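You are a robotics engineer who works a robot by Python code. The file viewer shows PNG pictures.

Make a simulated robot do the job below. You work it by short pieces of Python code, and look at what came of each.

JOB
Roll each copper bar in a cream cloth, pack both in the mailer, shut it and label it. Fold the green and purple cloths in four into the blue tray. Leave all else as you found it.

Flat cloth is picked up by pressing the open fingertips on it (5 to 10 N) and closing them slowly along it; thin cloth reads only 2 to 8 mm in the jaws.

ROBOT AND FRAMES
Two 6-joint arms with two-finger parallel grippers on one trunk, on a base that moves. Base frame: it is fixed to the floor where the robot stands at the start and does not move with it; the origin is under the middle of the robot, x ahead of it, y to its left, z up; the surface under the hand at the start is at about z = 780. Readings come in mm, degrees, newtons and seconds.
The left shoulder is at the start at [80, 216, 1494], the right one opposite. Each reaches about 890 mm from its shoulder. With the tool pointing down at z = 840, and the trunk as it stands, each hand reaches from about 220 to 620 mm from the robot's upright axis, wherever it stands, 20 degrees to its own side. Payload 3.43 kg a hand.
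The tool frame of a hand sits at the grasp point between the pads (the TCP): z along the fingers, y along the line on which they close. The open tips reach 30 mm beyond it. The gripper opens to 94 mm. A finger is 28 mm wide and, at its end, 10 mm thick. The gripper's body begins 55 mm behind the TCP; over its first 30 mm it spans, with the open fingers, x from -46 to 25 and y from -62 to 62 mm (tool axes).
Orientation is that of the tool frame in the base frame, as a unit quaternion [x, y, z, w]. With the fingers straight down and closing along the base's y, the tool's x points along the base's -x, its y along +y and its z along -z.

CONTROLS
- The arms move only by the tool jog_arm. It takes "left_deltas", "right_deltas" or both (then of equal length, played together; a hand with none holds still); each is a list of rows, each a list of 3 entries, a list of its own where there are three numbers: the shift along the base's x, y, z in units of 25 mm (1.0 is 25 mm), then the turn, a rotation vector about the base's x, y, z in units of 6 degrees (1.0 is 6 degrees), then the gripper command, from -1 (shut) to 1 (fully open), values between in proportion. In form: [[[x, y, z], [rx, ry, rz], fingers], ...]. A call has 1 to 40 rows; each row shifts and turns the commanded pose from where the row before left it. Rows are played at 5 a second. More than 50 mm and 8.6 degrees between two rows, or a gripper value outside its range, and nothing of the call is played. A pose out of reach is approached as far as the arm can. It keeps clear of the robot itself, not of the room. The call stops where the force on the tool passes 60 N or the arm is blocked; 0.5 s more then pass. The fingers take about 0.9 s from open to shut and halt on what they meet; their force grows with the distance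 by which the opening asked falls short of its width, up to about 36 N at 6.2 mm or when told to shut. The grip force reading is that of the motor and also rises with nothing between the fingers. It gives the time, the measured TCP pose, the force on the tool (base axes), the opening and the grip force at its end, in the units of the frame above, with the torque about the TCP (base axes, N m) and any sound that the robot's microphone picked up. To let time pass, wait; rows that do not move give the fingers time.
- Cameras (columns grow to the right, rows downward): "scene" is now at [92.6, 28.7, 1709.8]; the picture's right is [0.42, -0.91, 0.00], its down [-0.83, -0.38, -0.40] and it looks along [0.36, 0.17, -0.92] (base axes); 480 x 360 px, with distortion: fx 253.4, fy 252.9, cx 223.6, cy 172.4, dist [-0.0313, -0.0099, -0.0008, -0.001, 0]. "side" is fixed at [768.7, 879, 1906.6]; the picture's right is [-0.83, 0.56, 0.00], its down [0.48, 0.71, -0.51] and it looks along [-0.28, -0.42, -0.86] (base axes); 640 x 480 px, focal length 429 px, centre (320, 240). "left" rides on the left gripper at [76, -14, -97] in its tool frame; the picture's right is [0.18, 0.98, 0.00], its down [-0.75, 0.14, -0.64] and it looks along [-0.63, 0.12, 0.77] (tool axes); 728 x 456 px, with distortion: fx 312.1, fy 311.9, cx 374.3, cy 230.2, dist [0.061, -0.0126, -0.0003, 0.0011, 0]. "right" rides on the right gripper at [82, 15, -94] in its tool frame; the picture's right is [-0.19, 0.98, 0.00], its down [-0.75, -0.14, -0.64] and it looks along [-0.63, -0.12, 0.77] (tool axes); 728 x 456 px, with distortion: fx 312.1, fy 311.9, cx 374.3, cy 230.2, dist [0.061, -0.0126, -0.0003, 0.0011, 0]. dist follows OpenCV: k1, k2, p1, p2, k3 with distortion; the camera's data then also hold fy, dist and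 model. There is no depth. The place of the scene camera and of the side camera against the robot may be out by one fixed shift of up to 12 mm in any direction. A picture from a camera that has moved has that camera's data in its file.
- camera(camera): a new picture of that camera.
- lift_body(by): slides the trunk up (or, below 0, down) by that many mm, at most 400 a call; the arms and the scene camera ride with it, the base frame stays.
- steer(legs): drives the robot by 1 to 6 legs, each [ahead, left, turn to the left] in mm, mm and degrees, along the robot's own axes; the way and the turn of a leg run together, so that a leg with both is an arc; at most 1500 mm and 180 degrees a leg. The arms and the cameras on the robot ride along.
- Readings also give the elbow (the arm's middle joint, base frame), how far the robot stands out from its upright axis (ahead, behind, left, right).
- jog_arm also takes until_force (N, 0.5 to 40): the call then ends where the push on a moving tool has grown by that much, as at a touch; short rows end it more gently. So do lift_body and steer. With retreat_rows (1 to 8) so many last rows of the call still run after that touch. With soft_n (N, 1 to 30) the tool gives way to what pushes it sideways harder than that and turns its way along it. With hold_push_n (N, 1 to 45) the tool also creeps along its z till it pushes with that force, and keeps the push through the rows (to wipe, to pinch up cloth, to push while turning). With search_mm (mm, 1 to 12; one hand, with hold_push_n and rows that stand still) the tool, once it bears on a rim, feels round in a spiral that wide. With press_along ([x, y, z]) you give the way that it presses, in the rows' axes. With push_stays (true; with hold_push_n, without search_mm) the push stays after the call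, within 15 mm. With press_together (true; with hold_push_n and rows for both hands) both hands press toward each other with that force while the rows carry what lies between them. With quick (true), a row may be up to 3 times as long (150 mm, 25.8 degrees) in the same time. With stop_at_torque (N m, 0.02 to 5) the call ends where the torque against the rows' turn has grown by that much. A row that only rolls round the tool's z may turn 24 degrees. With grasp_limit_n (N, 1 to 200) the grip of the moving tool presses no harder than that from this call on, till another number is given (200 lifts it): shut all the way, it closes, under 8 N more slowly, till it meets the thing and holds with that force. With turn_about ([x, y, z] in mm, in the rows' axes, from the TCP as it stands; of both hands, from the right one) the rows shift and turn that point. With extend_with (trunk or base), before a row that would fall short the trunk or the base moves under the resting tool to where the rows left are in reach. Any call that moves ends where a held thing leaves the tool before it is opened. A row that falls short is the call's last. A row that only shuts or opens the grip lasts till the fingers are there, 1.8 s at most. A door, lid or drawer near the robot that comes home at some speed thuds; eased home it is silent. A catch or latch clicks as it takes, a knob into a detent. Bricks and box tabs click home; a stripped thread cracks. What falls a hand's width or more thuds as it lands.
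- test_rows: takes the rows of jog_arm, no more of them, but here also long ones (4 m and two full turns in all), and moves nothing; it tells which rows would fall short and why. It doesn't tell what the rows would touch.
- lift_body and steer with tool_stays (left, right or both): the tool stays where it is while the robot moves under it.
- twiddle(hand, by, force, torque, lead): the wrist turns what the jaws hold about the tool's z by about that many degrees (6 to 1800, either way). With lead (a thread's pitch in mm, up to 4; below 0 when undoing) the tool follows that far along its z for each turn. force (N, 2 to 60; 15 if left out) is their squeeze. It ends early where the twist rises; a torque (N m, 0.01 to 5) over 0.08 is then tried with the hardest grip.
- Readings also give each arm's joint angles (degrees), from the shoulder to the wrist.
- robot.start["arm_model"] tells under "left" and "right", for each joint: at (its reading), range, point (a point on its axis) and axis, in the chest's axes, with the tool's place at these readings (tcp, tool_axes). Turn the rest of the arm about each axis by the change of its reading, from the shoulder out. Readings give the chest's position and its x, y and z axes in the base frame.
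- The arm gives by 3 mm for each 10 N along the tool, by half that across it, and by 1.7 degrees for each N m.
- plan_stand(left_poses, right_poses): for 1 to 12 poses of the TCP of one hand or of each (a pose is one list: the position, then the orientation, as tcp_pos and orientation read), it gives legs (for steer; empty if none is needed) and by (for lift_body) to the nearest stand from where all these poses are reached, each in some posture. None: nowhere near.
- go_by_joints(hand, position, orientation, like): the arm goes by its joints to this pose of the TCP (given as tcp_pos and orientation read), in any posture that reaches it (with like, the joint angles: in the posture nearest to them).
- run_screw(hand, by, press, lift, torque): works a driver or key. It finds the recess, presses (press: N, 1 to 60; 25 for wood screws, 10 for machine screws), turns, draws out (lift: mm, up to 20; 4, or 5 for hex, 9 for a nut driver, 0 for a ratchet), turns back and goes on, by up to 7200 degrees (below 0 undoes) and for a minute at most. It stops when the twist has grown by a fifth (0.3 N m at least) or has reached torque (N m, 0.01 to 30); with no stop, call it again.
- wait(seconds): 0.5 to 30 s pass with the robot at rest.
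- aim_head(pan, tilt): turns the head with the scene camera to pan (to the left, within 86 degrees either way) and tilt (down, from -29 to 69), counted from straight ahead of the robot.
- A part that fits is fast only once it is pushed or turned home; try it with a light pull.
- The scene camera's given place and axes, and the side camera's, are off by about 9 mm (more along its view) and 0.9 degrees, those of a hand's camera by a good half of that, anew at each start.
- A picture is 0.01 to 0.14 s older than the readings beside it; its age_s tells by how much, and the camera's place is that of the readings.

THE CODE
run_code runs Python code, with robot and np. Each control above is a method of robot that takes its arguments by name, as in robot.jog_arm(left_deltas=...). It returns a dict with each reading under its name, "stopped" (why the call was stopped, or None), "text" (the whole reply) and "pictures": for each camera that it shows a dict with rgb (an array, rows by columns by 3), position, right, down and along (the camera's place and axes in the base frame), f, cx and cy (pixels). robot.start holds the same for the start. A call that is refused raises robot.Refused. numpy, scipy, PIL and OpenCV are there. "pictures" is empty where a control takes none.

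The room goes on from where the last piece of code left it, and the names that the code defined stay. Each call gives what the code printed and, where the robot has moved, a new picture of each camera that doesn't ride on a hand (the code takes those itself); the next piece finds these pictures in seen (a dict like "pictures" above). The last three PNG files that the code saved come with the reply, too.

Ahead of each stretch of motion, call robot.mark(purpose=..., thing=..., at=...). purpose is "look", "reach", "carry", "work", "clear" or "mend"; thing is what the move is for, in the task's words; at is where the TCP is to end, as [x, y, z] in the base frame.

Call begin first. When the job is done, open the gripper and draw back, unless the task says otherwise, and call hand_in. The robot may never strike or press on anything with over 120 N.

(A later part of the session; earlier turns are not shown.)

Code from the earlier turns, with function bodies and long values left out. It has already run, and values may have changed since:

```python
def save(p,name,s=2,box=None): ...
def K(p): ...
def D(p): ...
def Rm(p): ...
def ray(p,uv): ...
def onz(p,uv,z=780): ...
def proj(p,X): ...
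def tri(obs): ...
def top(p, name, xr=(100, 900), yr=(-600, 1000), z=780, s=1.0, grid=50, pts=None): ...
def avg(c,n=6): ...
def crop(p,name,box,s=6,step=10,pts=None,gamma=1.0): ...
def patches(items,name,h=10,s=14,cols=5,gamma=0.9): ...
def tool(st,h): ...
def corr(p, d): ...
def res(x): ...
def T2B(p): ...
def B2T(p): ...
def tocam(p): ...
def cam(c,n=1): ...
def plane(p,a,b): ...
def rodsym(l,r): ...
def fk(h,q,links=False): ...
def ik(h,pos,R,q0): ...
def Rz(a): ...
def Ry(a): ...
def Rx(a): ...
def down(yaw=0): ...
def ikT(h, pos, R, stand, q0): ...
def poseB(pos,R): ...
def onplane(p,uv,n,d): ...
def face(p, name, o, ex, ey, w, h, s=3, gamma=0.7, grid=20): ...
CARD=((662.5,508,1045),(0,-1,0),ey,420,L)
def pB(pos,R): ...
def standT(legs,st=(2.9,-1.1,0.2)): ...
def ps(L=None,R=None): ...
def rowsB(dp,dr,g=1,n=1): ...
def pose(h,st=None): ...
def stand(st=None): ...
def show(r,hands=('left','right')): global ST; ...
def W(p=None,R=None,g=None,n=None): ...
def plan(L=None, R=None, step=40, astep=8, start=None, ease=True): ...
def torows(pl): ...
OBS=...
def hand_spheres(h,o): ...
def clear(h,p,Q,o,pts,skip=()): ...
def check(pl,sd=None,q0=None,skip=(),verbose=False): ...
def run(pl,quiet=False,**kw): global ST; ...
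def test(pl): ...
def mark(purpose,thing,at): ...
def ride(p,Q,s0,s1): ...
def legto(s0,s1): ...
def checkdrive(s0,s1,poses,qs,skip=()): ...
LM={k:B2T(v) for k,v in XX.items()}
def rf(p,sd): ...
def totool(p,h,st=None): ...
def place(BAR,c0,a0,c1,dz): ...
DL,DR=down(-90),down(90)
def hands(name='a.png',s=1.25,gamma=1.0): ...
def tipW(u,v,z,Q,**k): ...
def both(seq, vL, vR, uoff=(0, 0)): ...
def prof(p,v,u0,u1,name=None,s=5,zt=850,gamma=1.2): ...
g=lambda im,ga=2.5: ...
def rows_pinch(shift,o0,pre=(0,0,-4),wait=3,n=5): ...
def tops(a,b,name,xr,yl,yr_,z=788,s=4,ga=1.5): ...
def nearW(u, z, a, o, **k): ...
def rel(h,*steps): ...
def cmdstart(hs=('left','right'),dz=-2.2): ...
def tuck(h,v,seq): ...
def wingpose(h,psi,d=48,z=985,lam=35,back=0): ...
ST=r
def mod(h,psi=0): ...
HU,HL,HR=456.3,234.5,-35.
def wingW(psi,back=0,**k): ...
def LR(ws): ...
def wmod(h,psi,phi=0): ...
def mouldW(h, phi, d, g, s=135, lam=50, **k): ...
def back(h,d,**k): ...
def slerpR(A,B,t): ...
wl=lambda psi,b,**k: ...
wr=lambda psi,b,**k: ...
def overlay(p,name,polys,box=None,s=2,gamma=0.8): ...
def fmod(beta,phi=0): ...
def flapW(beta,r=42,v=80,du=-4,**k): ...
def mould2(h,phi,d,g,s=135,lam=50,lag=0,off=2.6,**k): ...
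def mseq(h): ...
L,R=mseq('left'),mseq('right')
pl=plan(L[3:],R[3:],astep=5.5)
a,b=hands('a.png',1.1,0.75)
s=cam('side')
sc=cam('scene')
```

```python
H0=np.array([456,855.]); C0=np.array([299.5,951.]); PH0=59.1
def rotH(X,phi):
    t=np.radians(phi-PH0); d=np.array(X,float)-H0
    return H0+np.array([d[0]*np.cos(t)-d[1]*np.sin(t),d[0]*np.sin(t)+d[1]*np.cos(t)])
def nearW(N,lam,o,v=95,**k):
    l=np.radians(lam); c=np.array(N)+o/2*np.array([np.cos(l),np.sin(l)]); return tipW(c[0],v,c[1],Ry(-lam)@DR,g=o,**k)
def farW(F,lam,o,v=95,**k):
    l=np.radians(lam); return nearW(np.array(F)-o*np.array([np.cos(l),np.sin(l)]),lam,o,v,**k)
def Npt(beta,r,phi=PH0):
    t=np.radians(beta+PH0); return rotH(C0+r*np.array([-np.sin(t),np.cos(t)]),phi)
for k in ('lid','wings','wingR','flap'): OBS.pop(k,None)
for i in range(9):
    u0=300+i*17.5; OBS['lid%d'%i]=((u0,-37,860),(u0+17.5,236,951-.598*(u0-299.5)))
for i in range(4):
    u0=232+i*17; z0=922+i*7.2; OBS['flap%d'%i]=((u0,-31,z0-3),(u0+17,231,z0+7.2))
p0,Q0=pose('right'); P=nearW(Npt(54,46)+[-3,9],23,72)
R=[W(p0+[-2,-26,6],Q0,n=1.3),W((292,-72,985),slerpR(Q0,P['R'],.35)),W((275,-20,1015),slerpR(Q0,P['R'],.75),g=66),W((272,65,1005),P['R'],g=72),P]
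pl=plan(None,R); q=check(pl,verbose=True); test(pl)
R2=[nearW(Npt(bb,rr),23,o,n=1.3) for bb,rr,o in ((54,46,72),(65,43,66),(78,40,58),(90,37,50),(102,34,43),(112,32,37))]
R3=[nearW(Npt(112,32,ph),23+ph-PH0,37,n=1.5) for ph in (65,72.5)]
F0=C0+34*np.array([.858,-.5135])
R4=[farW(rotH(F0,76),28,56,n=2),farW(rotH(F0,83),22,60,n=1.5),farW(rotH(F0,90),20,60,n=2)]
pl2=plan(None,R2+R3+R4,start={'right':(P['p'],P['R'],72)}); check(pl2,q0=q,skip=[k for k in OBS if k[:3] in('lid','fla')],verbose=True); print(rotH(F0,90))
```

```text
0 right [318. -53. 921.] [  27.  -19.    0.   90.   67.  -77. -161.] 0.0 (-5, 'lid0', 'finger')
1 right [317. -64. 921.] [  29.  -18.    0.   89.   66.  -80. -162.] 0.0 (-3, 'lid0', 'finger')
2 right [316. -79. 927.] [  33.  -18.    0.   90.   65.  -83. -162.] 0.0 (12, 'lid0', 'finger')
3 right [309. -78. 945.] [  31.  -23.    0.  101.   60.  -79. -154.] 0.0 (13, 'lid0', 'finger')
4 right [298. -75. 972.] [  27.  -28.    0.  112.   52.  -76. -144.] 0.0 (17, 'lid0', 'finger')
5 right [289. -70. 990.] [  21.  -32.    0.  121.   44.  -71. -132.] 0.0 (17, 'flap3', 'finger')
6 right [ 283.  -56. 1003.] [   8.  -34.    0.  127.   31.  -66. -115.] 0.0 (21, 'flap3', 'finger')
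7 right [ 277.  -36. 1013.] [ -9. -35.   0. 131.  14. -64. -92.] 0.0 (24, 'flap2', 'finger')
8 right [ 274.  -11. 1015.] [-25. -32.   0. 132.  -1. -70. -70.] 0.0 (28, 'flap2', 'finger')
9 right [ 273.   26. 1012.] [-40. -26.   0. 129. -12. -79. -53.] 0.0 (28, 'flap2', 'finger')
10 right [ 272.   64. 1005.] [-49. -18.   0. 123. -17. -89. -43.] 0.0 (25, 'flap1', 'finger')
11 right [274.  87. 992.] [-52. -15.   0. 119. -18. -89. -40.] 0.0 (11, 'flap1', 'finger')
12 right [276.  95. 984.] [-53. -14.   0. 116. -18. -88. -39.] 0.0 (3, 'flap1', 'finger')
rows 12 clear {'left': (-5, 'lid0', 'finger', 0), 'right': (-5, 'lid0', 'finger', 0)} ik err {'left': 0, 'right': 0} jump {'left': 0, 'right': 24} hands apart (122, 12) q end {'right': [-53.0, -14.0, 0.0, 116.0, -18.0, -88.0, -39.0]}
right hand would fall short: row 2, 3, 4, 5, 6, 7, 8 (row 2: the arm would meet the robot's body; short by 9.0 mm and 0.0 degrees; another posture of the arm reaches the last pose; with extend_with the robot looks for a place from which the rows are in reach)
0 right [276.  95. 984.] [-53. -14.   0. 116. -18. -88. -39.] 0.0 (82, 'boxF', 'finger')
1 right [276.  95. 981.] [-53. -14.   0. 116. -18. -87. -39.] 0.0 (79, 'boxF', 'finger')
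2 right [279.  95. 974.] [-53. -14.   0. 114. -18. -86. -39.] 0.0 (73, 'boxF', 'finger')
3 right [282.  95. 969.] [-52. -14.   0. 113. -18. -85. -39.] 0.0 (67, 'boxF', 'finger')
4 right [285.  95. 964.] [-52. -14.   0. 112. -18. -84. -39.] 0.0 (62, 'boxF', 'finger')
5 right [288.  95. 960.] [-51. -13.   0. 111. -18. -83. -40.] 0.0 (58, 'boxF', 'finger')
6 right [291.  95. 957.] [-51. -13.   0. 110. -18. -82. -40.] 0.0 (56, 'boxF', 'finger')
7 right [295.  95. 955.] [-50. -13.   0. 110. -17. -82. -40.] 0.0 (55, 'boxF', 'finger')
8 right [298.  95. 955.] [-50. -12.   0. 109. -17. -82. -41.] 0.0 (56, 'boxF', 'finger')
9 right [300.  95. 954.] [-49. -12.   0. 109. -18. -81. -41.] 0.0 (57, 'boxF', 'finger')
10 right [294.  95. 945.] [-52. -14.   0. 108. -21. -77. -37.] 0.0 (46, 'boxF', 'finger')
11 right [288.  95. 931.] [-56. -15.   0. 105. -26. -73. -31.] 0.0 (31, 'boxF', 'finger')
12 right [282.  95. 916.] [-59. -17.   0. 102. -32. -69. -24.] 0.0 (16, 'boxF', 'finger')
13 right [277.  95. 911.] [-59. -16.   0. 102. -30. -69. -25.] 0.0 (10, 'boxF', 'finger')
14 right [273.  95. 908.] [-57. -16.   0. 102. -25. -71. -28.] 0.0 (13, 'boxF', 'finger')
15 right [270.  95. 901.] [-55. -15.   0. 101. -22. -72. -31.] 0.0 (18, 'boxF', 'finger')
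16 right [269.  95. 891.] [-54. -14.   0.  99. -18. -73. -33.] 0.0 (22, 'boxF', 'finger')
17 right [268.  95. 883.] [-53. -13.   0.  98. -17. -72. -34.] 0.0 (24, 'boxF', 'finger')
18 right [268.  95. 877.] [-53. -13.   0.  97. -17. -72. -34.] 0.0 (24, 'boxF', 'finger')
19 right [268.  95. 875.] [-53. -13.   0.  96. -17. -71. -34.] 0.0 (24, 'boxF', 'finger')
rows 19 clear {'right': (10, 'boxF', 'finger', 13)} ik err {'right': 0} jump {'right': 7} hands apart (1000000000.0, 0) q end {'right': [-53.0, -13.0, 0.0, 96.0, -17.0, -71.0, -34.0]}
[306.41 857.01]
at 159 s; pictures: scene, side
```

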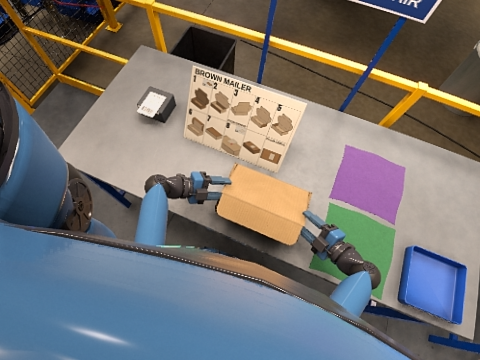

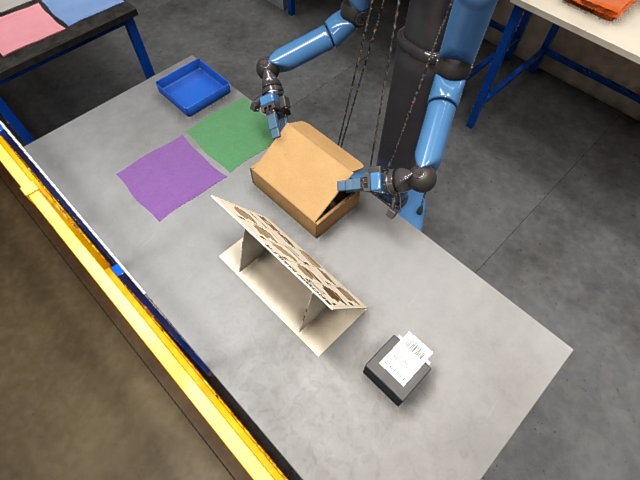

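```python
w1=mould2('right',61,9,47,s=132,lag=25,off=8,n=2)
R=[w1,W((338,-72,975),slerpR(w1['R'],P['R'],.30)),W((325,-30,1006),slerpR(w1['R'],P['R'],.70),g=62,n=3),W((290,60,1006),P['R'],g=72,n=3.5),P]
pl=plan(None,R); q=check(pl,verbose=True); test(pl)
```

```text
0 right [318. -53. 921.] [  27.  -19.    0.   90.   67.  -77. -161.] 0.0 (-5, 'lid0', 'finger')
1 right [318. -60. 921.] [  28.  -18.    0.   90.   65.  -79. -159.] 0.0 (-5, 'lid0', 'finger')
2 right [319. -73. 923.] [  29.  -16.    0.   91.   61.  -84. -152.] 0.0 (6, 'lid0', 'finger')
3 right [322. -76. 928.] [  28.  -16.    0.   94.   57.  -84. -145.] 0.0 (9, 'lid0', 'finger')
4 right [333. -74. 955.] [  23.  -19.    0.  104.   51.  -80. -134.] 0.0 (10, 'lid1', 'finger')
5 right [338. -71. 978.] [  18.  -21.    0.  112.   43.  -78. -123.] 0.0 (9, 'lid0', 'finger')
6 right [336. -62. 991.] [  11.  -22.    0.  118.   34.  -75. -113.] 0.0 (6, 'lid0', 'finger')
7 right [ 331.  -48. 1001.] [   2.  -24.    0.  123.   24.  -73. -101.] 0.0 (11, 'lid0', 'finger')
8 right [ 325.  -31. 1006.] [ -9. -24.   0. 125.  12. -73. -87.] 0.0 (10, 'lid0', 'finger')
9 right [ 319.  -12. 1006.] [-18. -24.   0. 126.   3. -74. -76.] 0.0 (10, 'flap3', 'finger')
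10 right [ 310.   11. 1006.] [-28. -22.   0. 126.  -5. -78. -64.] 0.0 (10, 'flap3', 'finger')
11 right [ 299.   37. 1006.] [-38. -20.   0. 124. -12. -83. -54.] 0.0 (14, 'flap3', 'finger')
12 right [ 288.   64. 1005.] [-46. -16.   0. 122. -16. -89. -46.] 0.0 (18, 'flap2', 'finger')
13 right [279.  86. 991.] [-51. -15.   0. 118. -18. -88. -41.] 0.0 (11, 'flap1', 'finger')
14 right [276.  95. 984.] [-53. -14.   0. 116. -18. -88. -39.] 0.0 (3, 'flap1', 'finger')
rows 14 clear {'left': (-5, 'lid0', 'finger', 0), 'right': (-5, 'lid0', 'finger', 0)} ik err {'left': 0, 'right': 0} jump {'left': 0, 'right': 14} hands apart (122, 14) q end {'right': [-53.0, -14.0, 0.0, 116.0, -18.0, -88.0, -39.0]}
every row is in reach
at 159 s; pictures: scene, side
```

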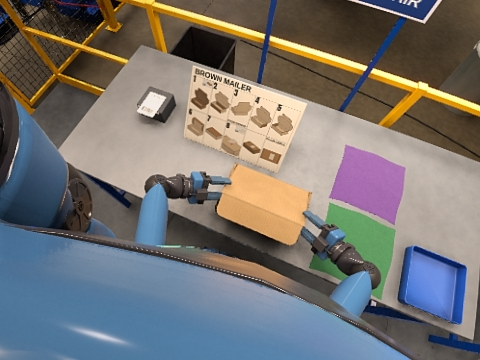

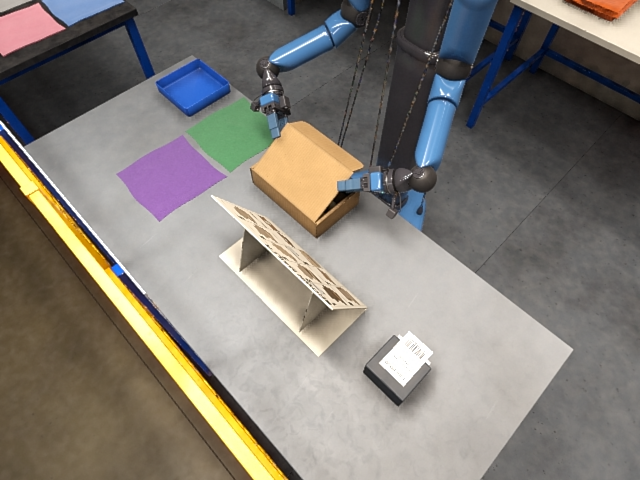

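```python
R=[w1,W((340,-74,984),slerpR(w1['R'],P['R'],.30)),W((326,-30,1016),slerpR(w1['R'],P['R'],.70),g=62,n=3),W((290,60,1012),P['R'],g=72,n=3.5),P]
pl=plan(None,R); q=check(pl); t=robot.test_rows(**torows(pl))['text']; print(t)
if 'every row' in t:
    mark('reach','mailer',P['p']); r=run(pl)
    a,b=hands('a.png',1.1,0.75)
    s=cam('side'); overlay(s,'b.png',[fmod(54,59)],(230,90,430,270),s=5)
```

```text
rows 14 clear {'left': (-5, 'lid0', 'finger', 0), 'right': (-5, 'lid0', 'finger', 0)} ik err {'left': 0, 'right': 0} jump {'left': 0, 'right': 14} hands apart (122, 14) q end {'right': [-53.0, -14.0, 0.0, 116.0, -18.0, -88.0, -39.0]}
every row is in reach
t=162.6 stopped=None stand=[ -42.8  101.4   -0.5 1503.1]
 right: p=[275.6  95.6 983.3] z=[ 0.39  0.   -0.92] x=[-0. -1. -0.] F=[ 2.4  1.5 -0.4] T=[-0.11  0.02 -0.01] open=72.2 grip=0.0
 right joints allow a turn about the tool's z of: [210.0, -130.0]
at 163 s; pictures: scene, side, a.png, b.png
```

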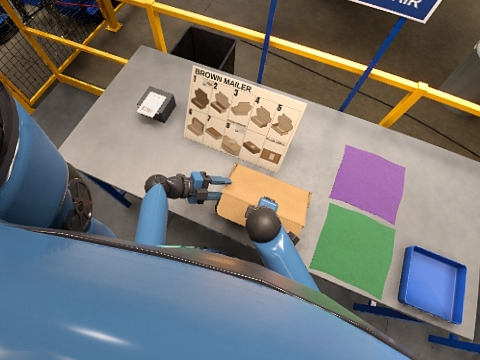

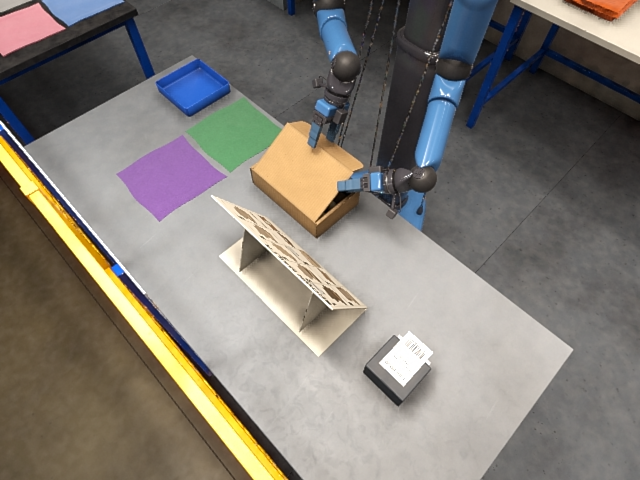

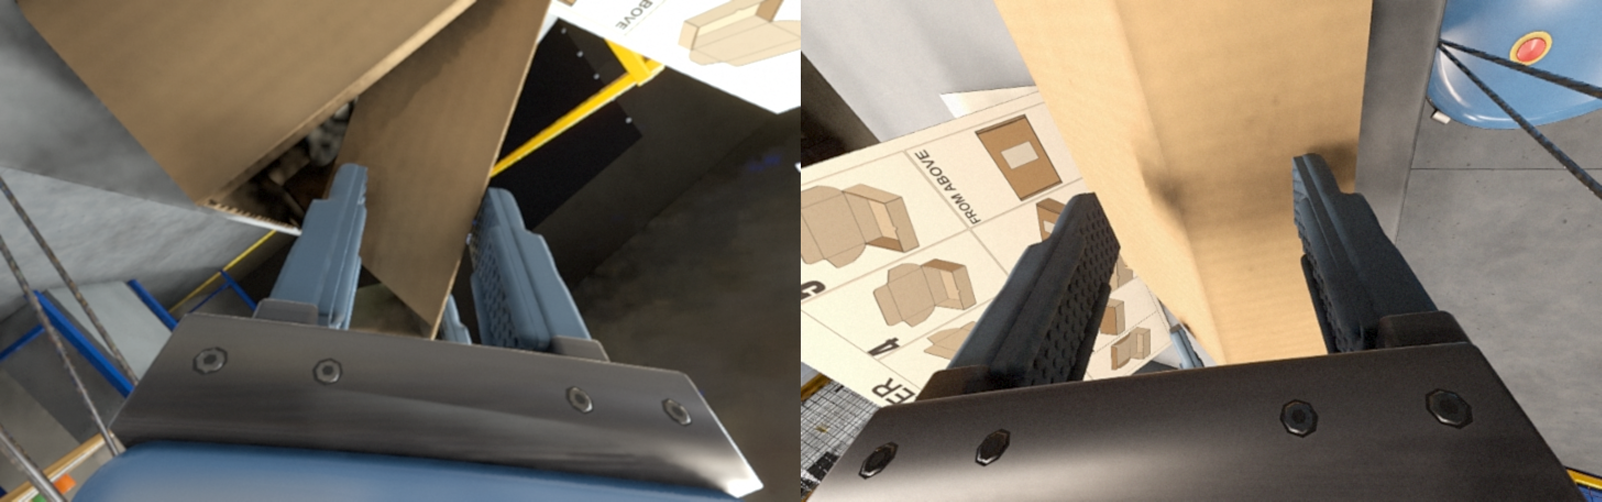

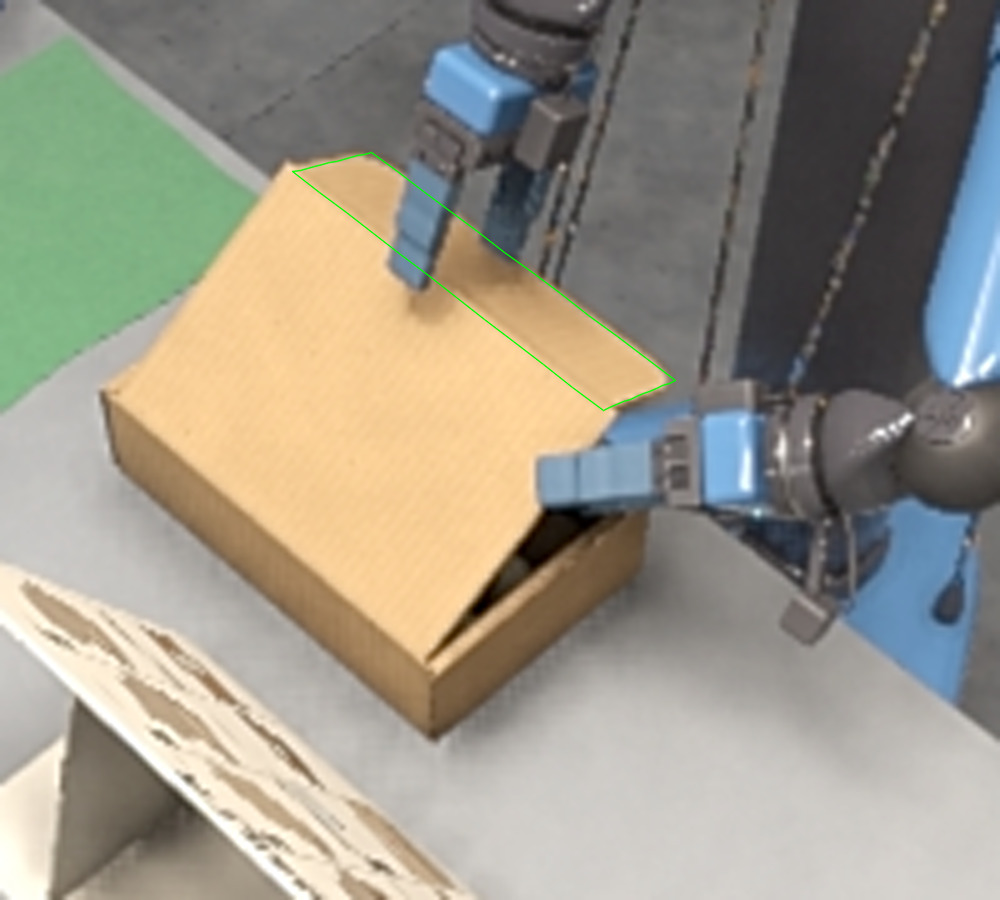

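```python
def vline(X,v0=-30,v1=230): return [[X[0],v0,X[1]],[X[0],v1,X[1]]]
overlay(b,'a.png',[vline(C0,20),vline(Npt(54,72),20),vline((271.5,860),20)],(150,0,620,340),s=2.5,gamma=1.3)
```

```text
at 163 s; pictures: a.png
```

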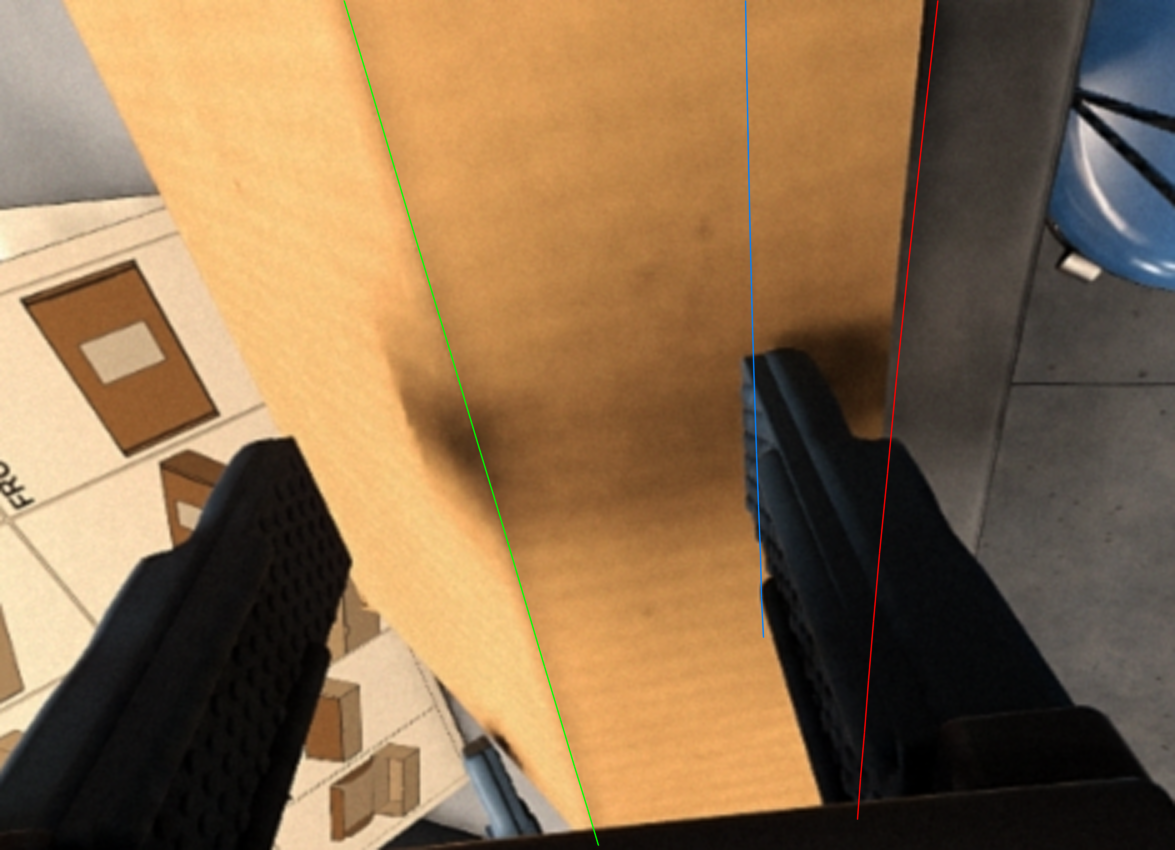

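```python
pl=plan(None,R2); mark('work','mailer',R2[-1]['p']); r=run(pl)
a,b=hands('a.png',1.1,0.75)
overlay(b,'b.png',[vline(C0,20),vline(Npt(112,72),20),vline((271.5,860),20)],(150,0,620,340),s=2.5,gamma=1)
s=cam('side'); overlay(s,'c.png',[vline(C0)],(230,90,430,270),s=5)
```

```text
t=165.4 stopped=None stand=[ -43.4  101.4   -0.5 1503.1]
 right: p=[299.9  94.7 955.5] z=[ 0.38  0.   -0.92] x=[-0. -1. -0.] F=[0.8 0.6 0.2] T=[-0.06  0.    0.12] open=42.1 grip=0.5
 right joints allow a turn about the tool's z of: [210.0, -130.0]
at 167 s; pictures: scene, side, a.png, b.png, c.png
```

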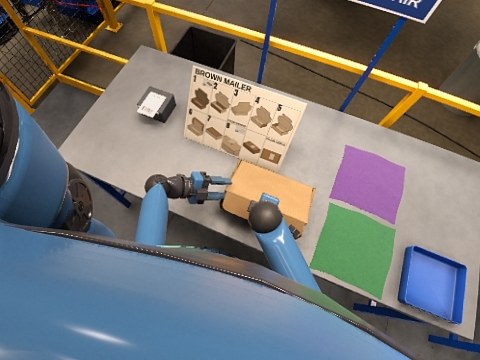

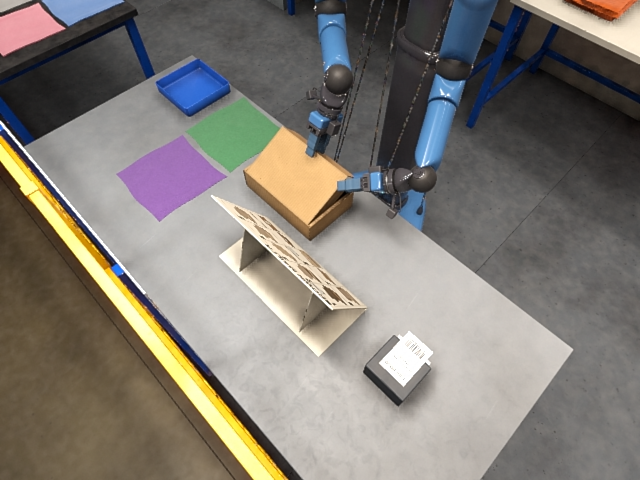

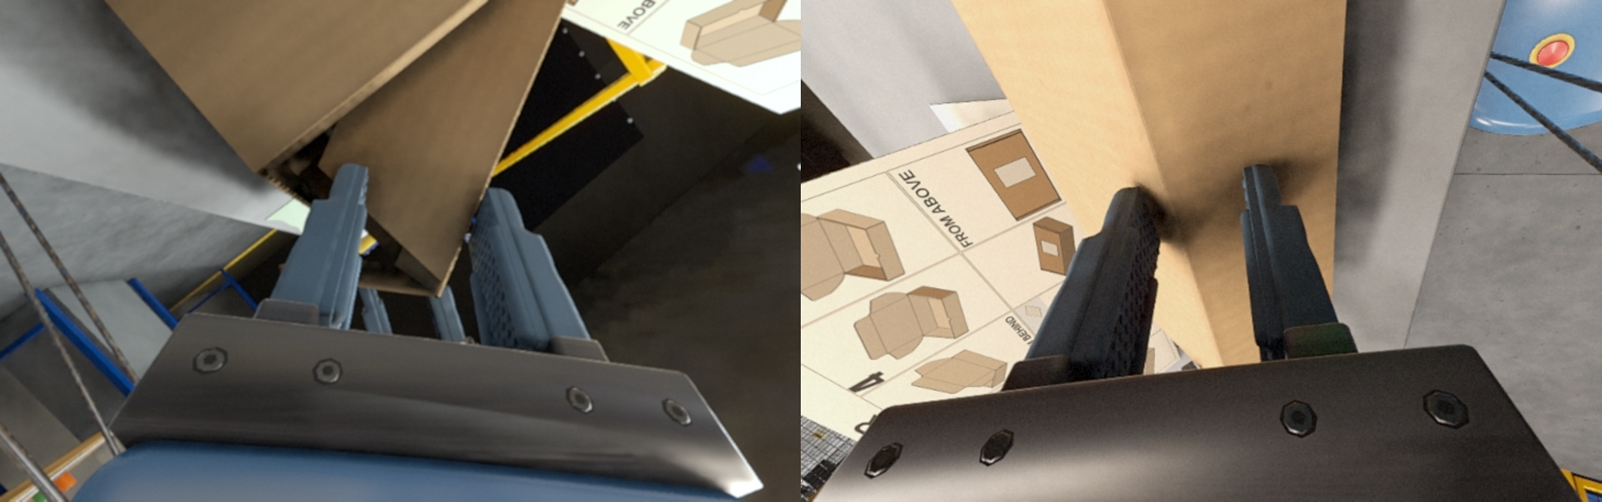

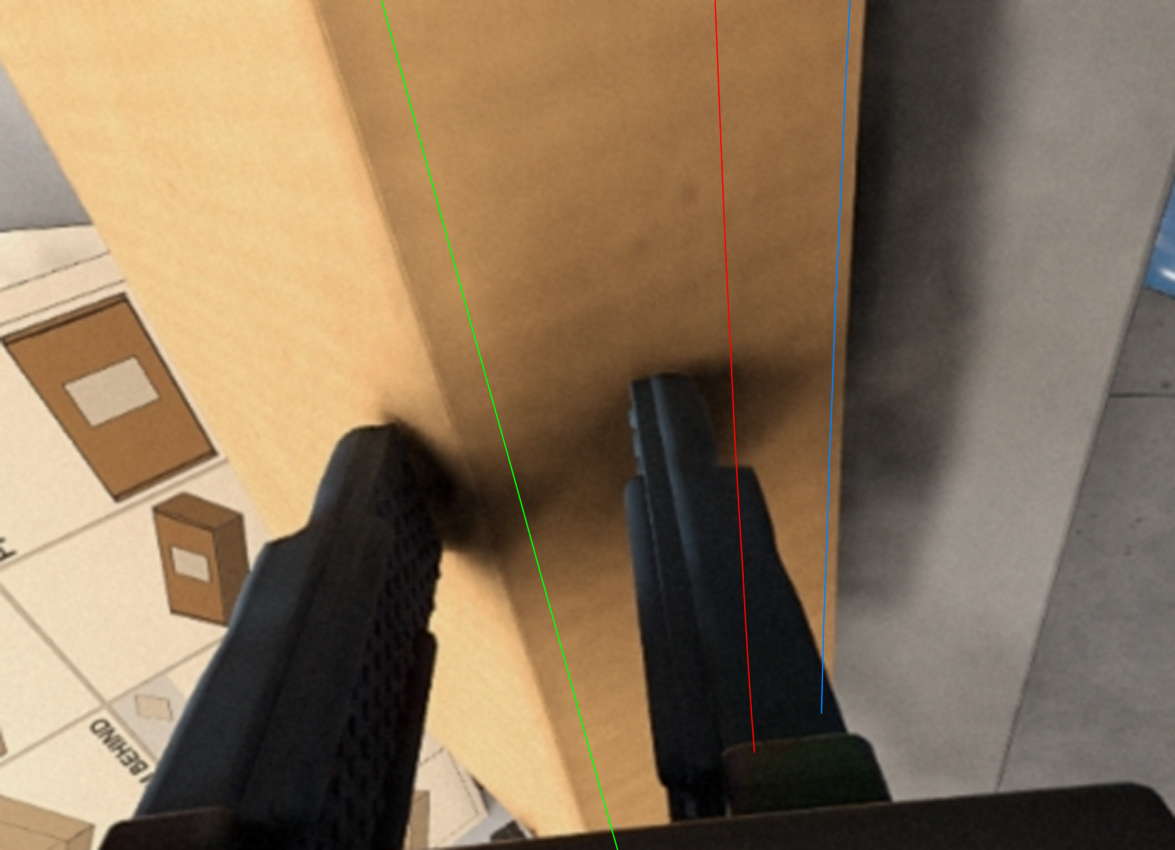

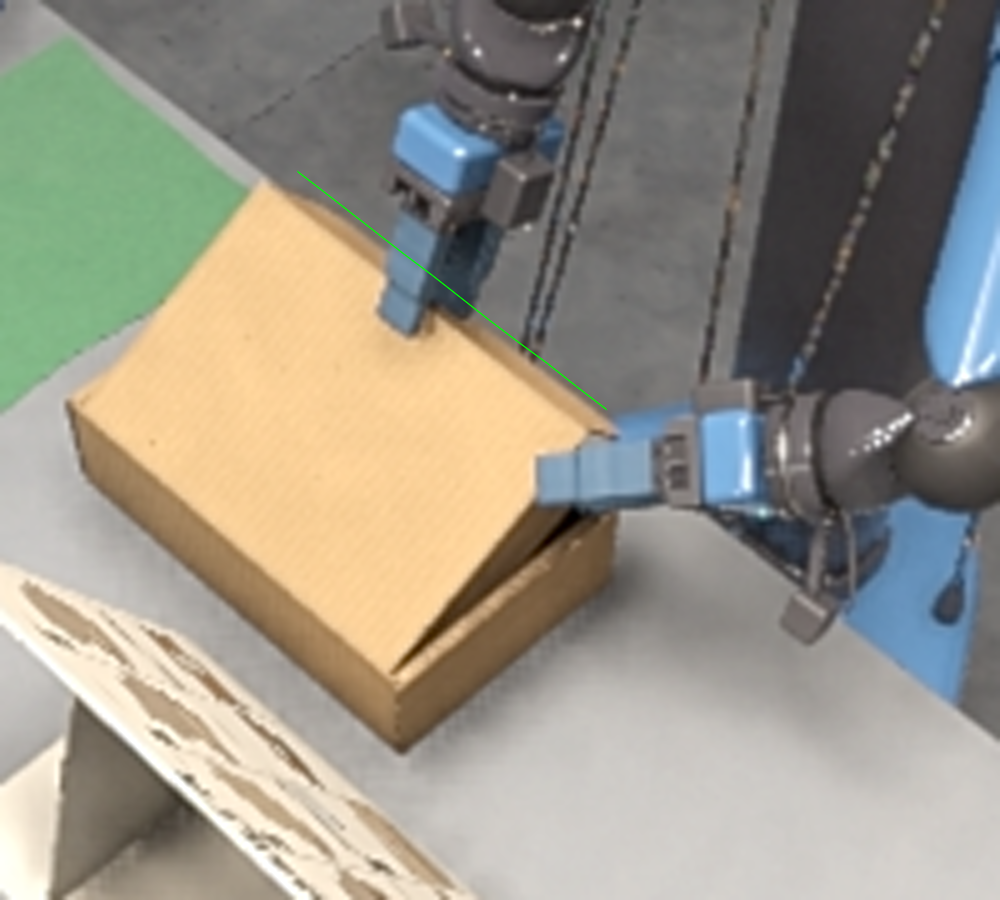

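```python
face(a,'a.png',(480,249,960),(-1,0,0),(0,0,-1),240,190,s=5,gamma=.6)
face(a,'b.png',(480,233,980),(-1,0,0),(0,0,-1),240,160,s=5,gamma=.6)
X=onplane(a,np.array([(560,15),(520,112),(487,185),(441,295)])/1.1-.5,[0,1,0],HL+1.5); print(X.round(1).tolist(),np.degrees(np.arctan2(X[0,0]-X[-1,0],X[-1,2]-X[0,2])))
for uv,z in (((402,752),781),((83,472),781),((612,578),781),((398,682),860),((68,406),860)):
    print(onz(s,np.array(uv)/5+[230,90]-.5,z))
print('before'); 
for uv,z in (((435,740),781),((117,463),781),((645,570),781),((432,672),860),((102,394),860)):
    print(onz(s,np.array(uv)/5+[230,90]-.5,z))
print(robot.wait(seconds=0.5)['text'] if 0 else ST['text'][:1500])
crop(a,'c.png',(220,130,460,330),s=5,gamma=.6)
```

```text
[[424.2, 236.0, 882.6], [387.1, 236.0, 902.3], [357.7, 236.0, 916.7], [314.6, 236.0, 939.0]] 62.74846906439479
[471.23 238.39 781.  ]
[472.9 -61.1 781. ]
[286.03 239.1  781.  ]
[472.29 237.33 860.  ]
[478.25 -52.15 860.  ]
before
[450.99 246.3  781.  ]
[452.14 -51.31 781.  ]
[266.35 249.55 781.  ]
[453.54 246.08 860.  ]
[456.94 -44.86 860.  ]
time_s: 165.4
left_tcp_pos: [264.9, 307.2, 920.2]
left_orientation: [0.658, 0.529, 0.037, 0.534]
left_contact_force: [-3.2, -1.5, -0.2]
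left_ft_torque: [0.17, -0.15, 0.48]
left_opening: 47.2
left_finger_force: 0.3
left_joint angles: [27.7, -19.1, 0.0, 89.6, 67.2, -77.7, -161.1]
left_elbow: [-87.0, 266.0, 1149.0]
right_tcp_pos: [276.8, 149.2, 955.5]
right_orientation: [0.754, -0.627, 0.124, -0.152]
right_contact_force: [0.7, 0.7, 0.2]
right_ft_torque: [-0.06, -0.01, 0.12]
right_opening: 42.1
right_finger_force: 0.5
right_joint angles: [-48.9, -12.1, 0.0, 109.4, -16.8, -82.1, -41.1]
right_elbow: [36.0, -141.0, 1141.0]
right joints allow a turn about the tool's z of: [210.0, -130.0]
trunk travel left (down, up): [-835.0, 5.0]
robot x, y, heading: [-61.8, 91.7, 10.3]
stands out: [400.0, 400.0, 370.0, 340.0]
chest position: [-61.6, 91.5, 1503.1]
chest axes: [[0.9839, 0.1789, 0.0003], [-0.1789, 0.9839, -0.0003], [-0.0004, 0.0003, 1.0]]
head pan, tilt: [24.6, 66.6]
at 167 s; pictures: a.png, b.png, c.png
```

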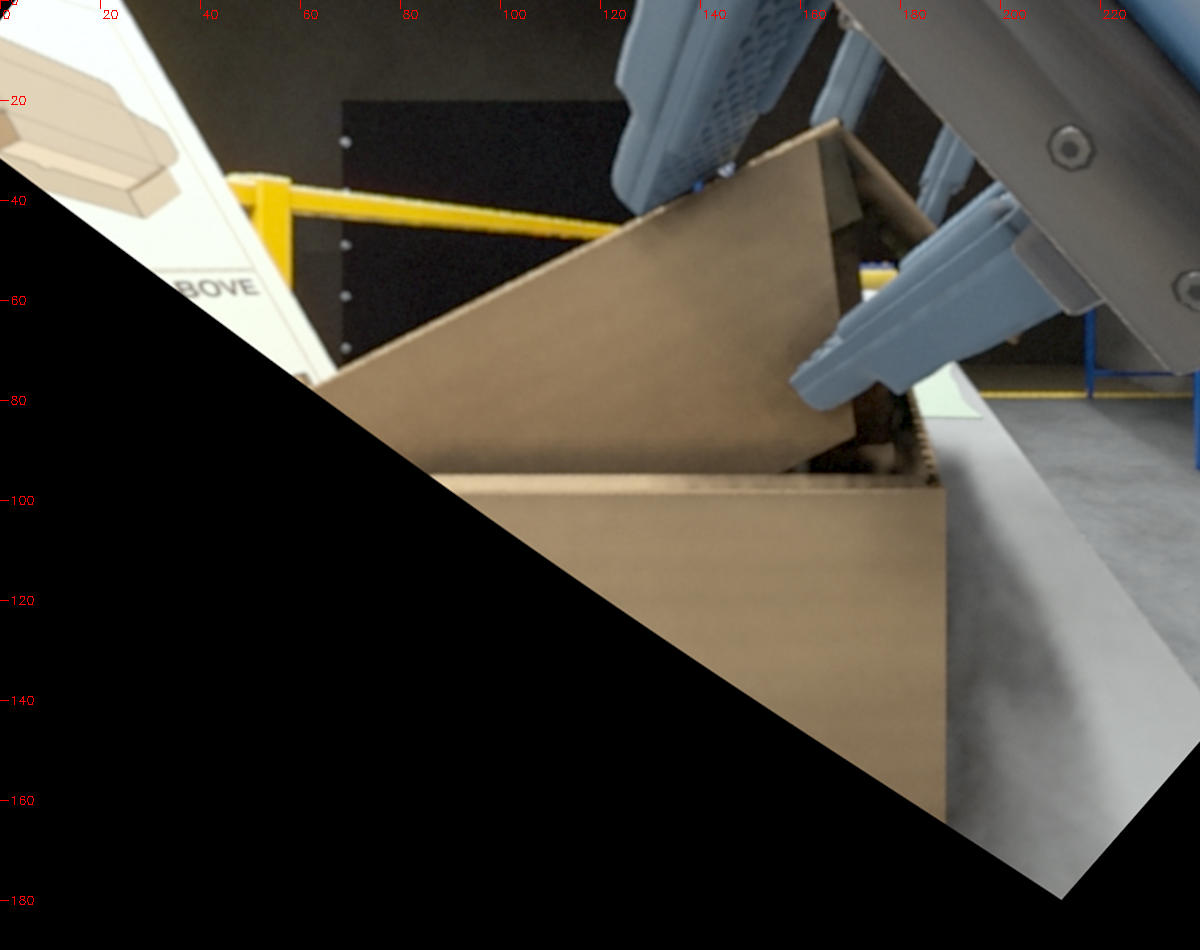

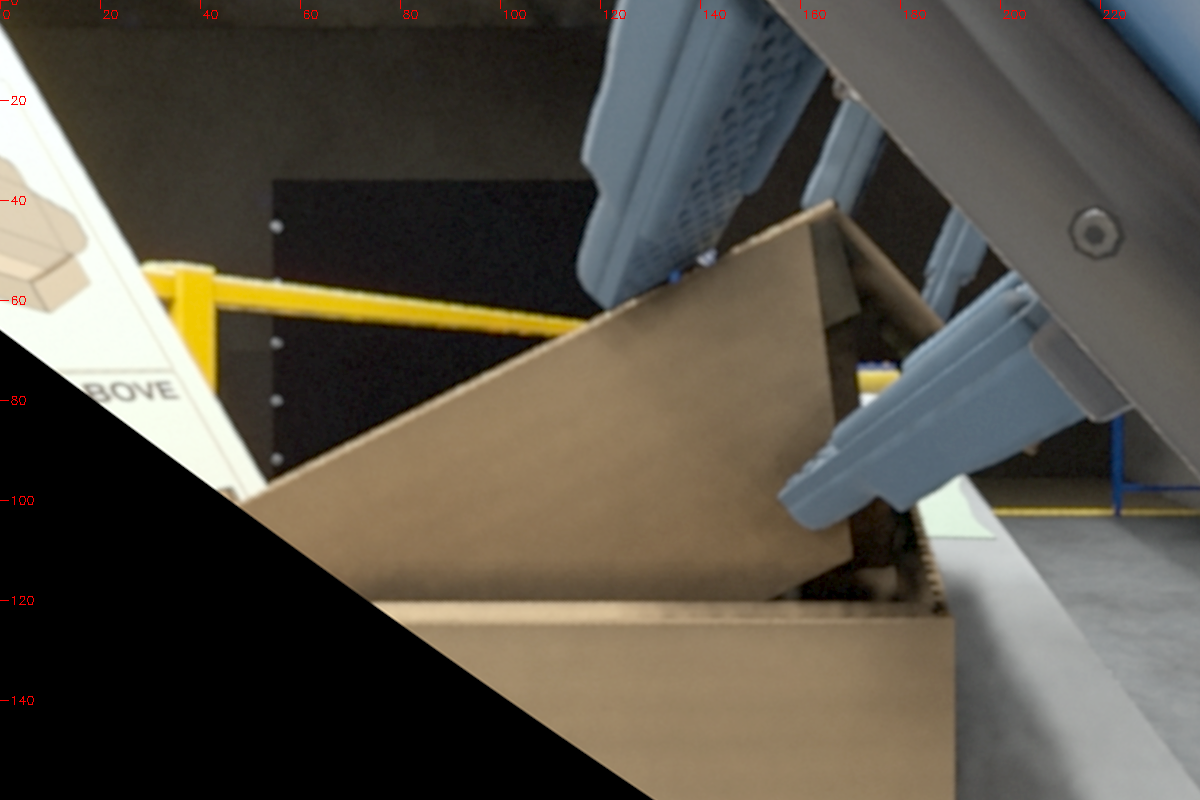

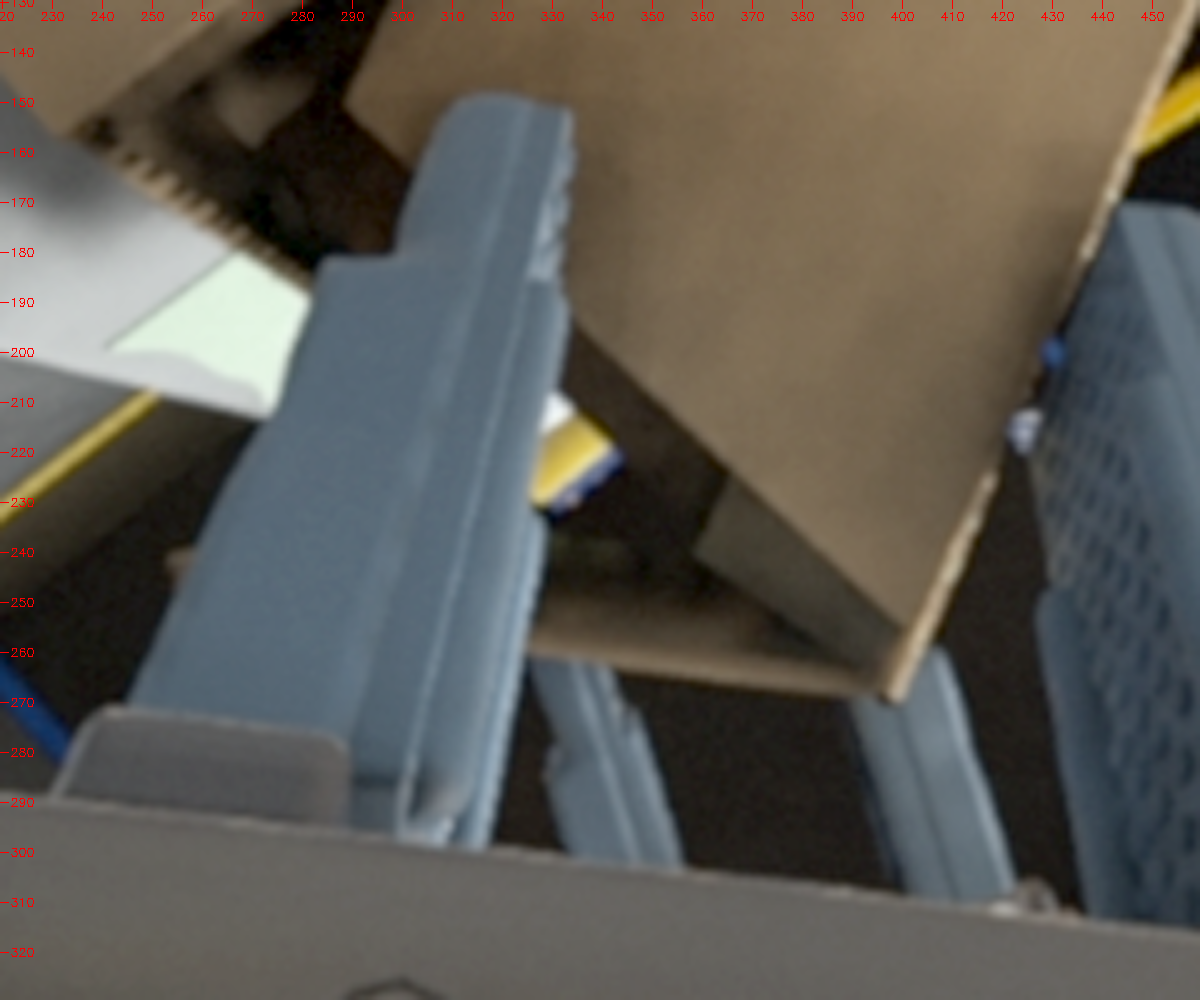

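```python
r=robot.camera(camera='right'); print({k:r[k] for k in r if 'opening' in k or 'finger' in k or 'force' in k})
for k in [k for k in OBS if k[:3] in ('lid','fla','box')]: OBS.pop(k)
def setbox(du,dv,C,closed=False):
    for k in [k for k in OBS if k[:3] in ('lid','fla','box')]: OBS.pop(k)
    OBS['box']=((272+du,-50+dv,780),(457+du,249+dv,861))
    if not closed:
        for i in range(9):
            u0=C[0]+i*(457+du-C[0])/9; OBS['lid%d'%i]=((u0,-37+dv,860),(u0+(457+du-C[0])/9,236+dv,C[1]-(C[1]-857)*i/9))
setbox(20,-8,(313.4,940))
QB=Rx(-22)@DL
w1=mould2('left',61,5,47,s=130,lag=25,off=9,n=2)
L=[w1,W((385,285,940),slerpR(w1['R'],QB,.45),g=25),tipW(470,215,905,slerpR(w1['R'],QB,.9),g=2),tipW(496,125,878,QB),tipW(496,100,843,QB,n=2)]
pl=plan(L,None); q=check(pl,verbose=True); test(pl)
```

```text
{}
0 left [318. 252. 920.] [  28.  -19.    0.   90.   67.  -78. -161.] 0.0 (0, 'lid1', 'finger')
1 left [318. 257. 921.] [  28.  -18.    0.   90.   65.  -79. -158.] 0.0 (1, 'lid1', 'finger')
2 left [320. 266. 923.] [  29.  -17.    0.   91.   61.  -82. -151.] 0.0 (9, 'lid1', 'finger')
3 left [325. 273. 926.] [  28.  -16.    0.   93.   57.  -84. -144.] 0.0 (16, 'lid1', 'finger')
4 left [344. 280. 933.] [  25.  -13.    0.   96.   51.  -84. -133.] 0.0 (24, 'lid1', 'finger')
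5 left [372. 284. 939.] [  20.   -9.    0.   96.   44.  -85. -123.] 0.0 (29, 'lid2', 'finger')
6 left [401. 281. 940.] [  15.   -4.    0.   94.   37.  -86. -113.] 0.0 (29, 'lid3', 'finger')
7 left [436. 261. 937.] [   8.    3.    0.   89.   31.  -86. -103.] 0.0 (23, 'lid5', 'finger')
8 left [465. 233. 933.] [  1.   9.   0.  81.  26. -87. -94.] 0.0 (24, 'lid6', 'finger')
9 left [480. 201. 927.] [ -4.  13.   0.  75.  24. -85. -88.] 0.0 (25, 'lid7', 'finger')
10 left [492. 161. 917.] [ -9.  17.   0.  68.  23. -81. -84.] 0.0 (21, 'lid8', 'finger')
11 left [496. 134. 904.] [-12.  20.   0.  61.  22. -78. -81.] 0.0 (12, 'lid8', 'finger')
12 left [496. 119. 890.] [-14.  22.   0.  56.  22. -74. -81.] 0.0 (8, 'box', 'finger')
13 left [496. 112. 876.] [-15.  24.   0.  51.  23. -70. -81.] 0.0 (6, 'lid8', 'finger')
14 left [496. 111. 871.] [-15.  24.   0.  49.  23. -69. -82.] 0.0 (6, 'lid8', 'finger')
rows 14 clear {'left': (0, 'lid1', 'finger', 0), 'right': (-4, 'lid0', 'finger', 0)} ik err {'left': 0, 'right': 0} jump {'left': 11, 'right': 0} hands apart (80, 14) q end {'left': [-15.0, 24.0, 0.0, 49.0, 23.0, -69.0, -82.0]}
every row is in reach
at 169 s; pictures: scene, side
```

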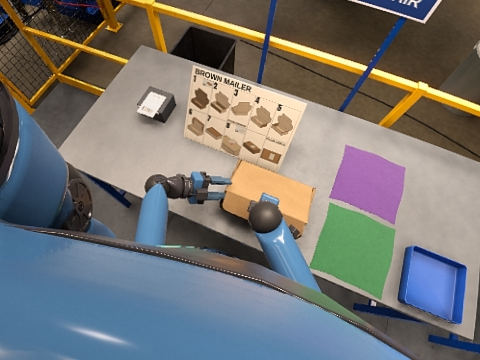

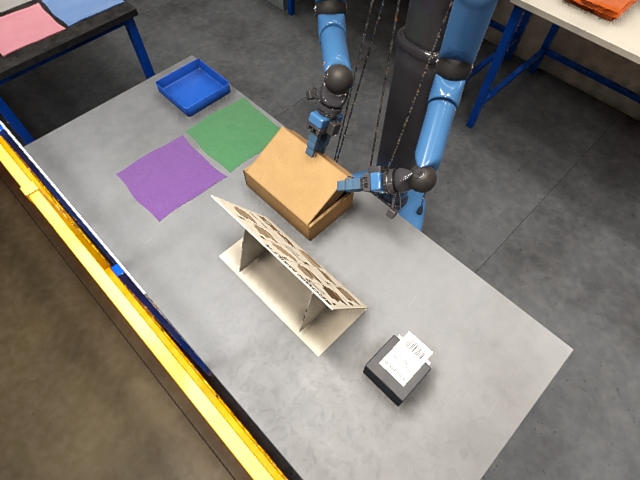

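```python
mark('mend','mailer',L[-1]['p']); r=run(pl); print(r['right_opening'],r['right_finger_force'],r['right_contact_force'])
a,b=hands('a.png',1.1,0.75)
C1=np.array([313.4,940])
overlay(b,'b.png',[vline(C1,20),vline((267,885),20),vline((291.5,860),20)],(150,0,620,340),s=2.5,gamma=1)
s=cam('side'); overlay(s,'c.png',[vline(C1,-38,222)],(230,90,430,270),s=5)
```

```text
t=173.3 stopped=None stand=[ -43.4  100.8   -0.5 1503.1]
 left: p=[496.2 111.1 869.2] z=[ 0.   -0.38 -0.93] x=[ 0.01  0.93 -0.38] F=[-0.3 -1.9  0.1] T=[ 0.21 -0.    0.17] open=3.2 grip=0.0
 left joints allow a turn about the tool's z of: [90.0, -250.0]
37.2 1.8 [-0.4, -0.1, 1.0]
at 173 s; pictures: scene, side, a.png, b.png, c.png
```

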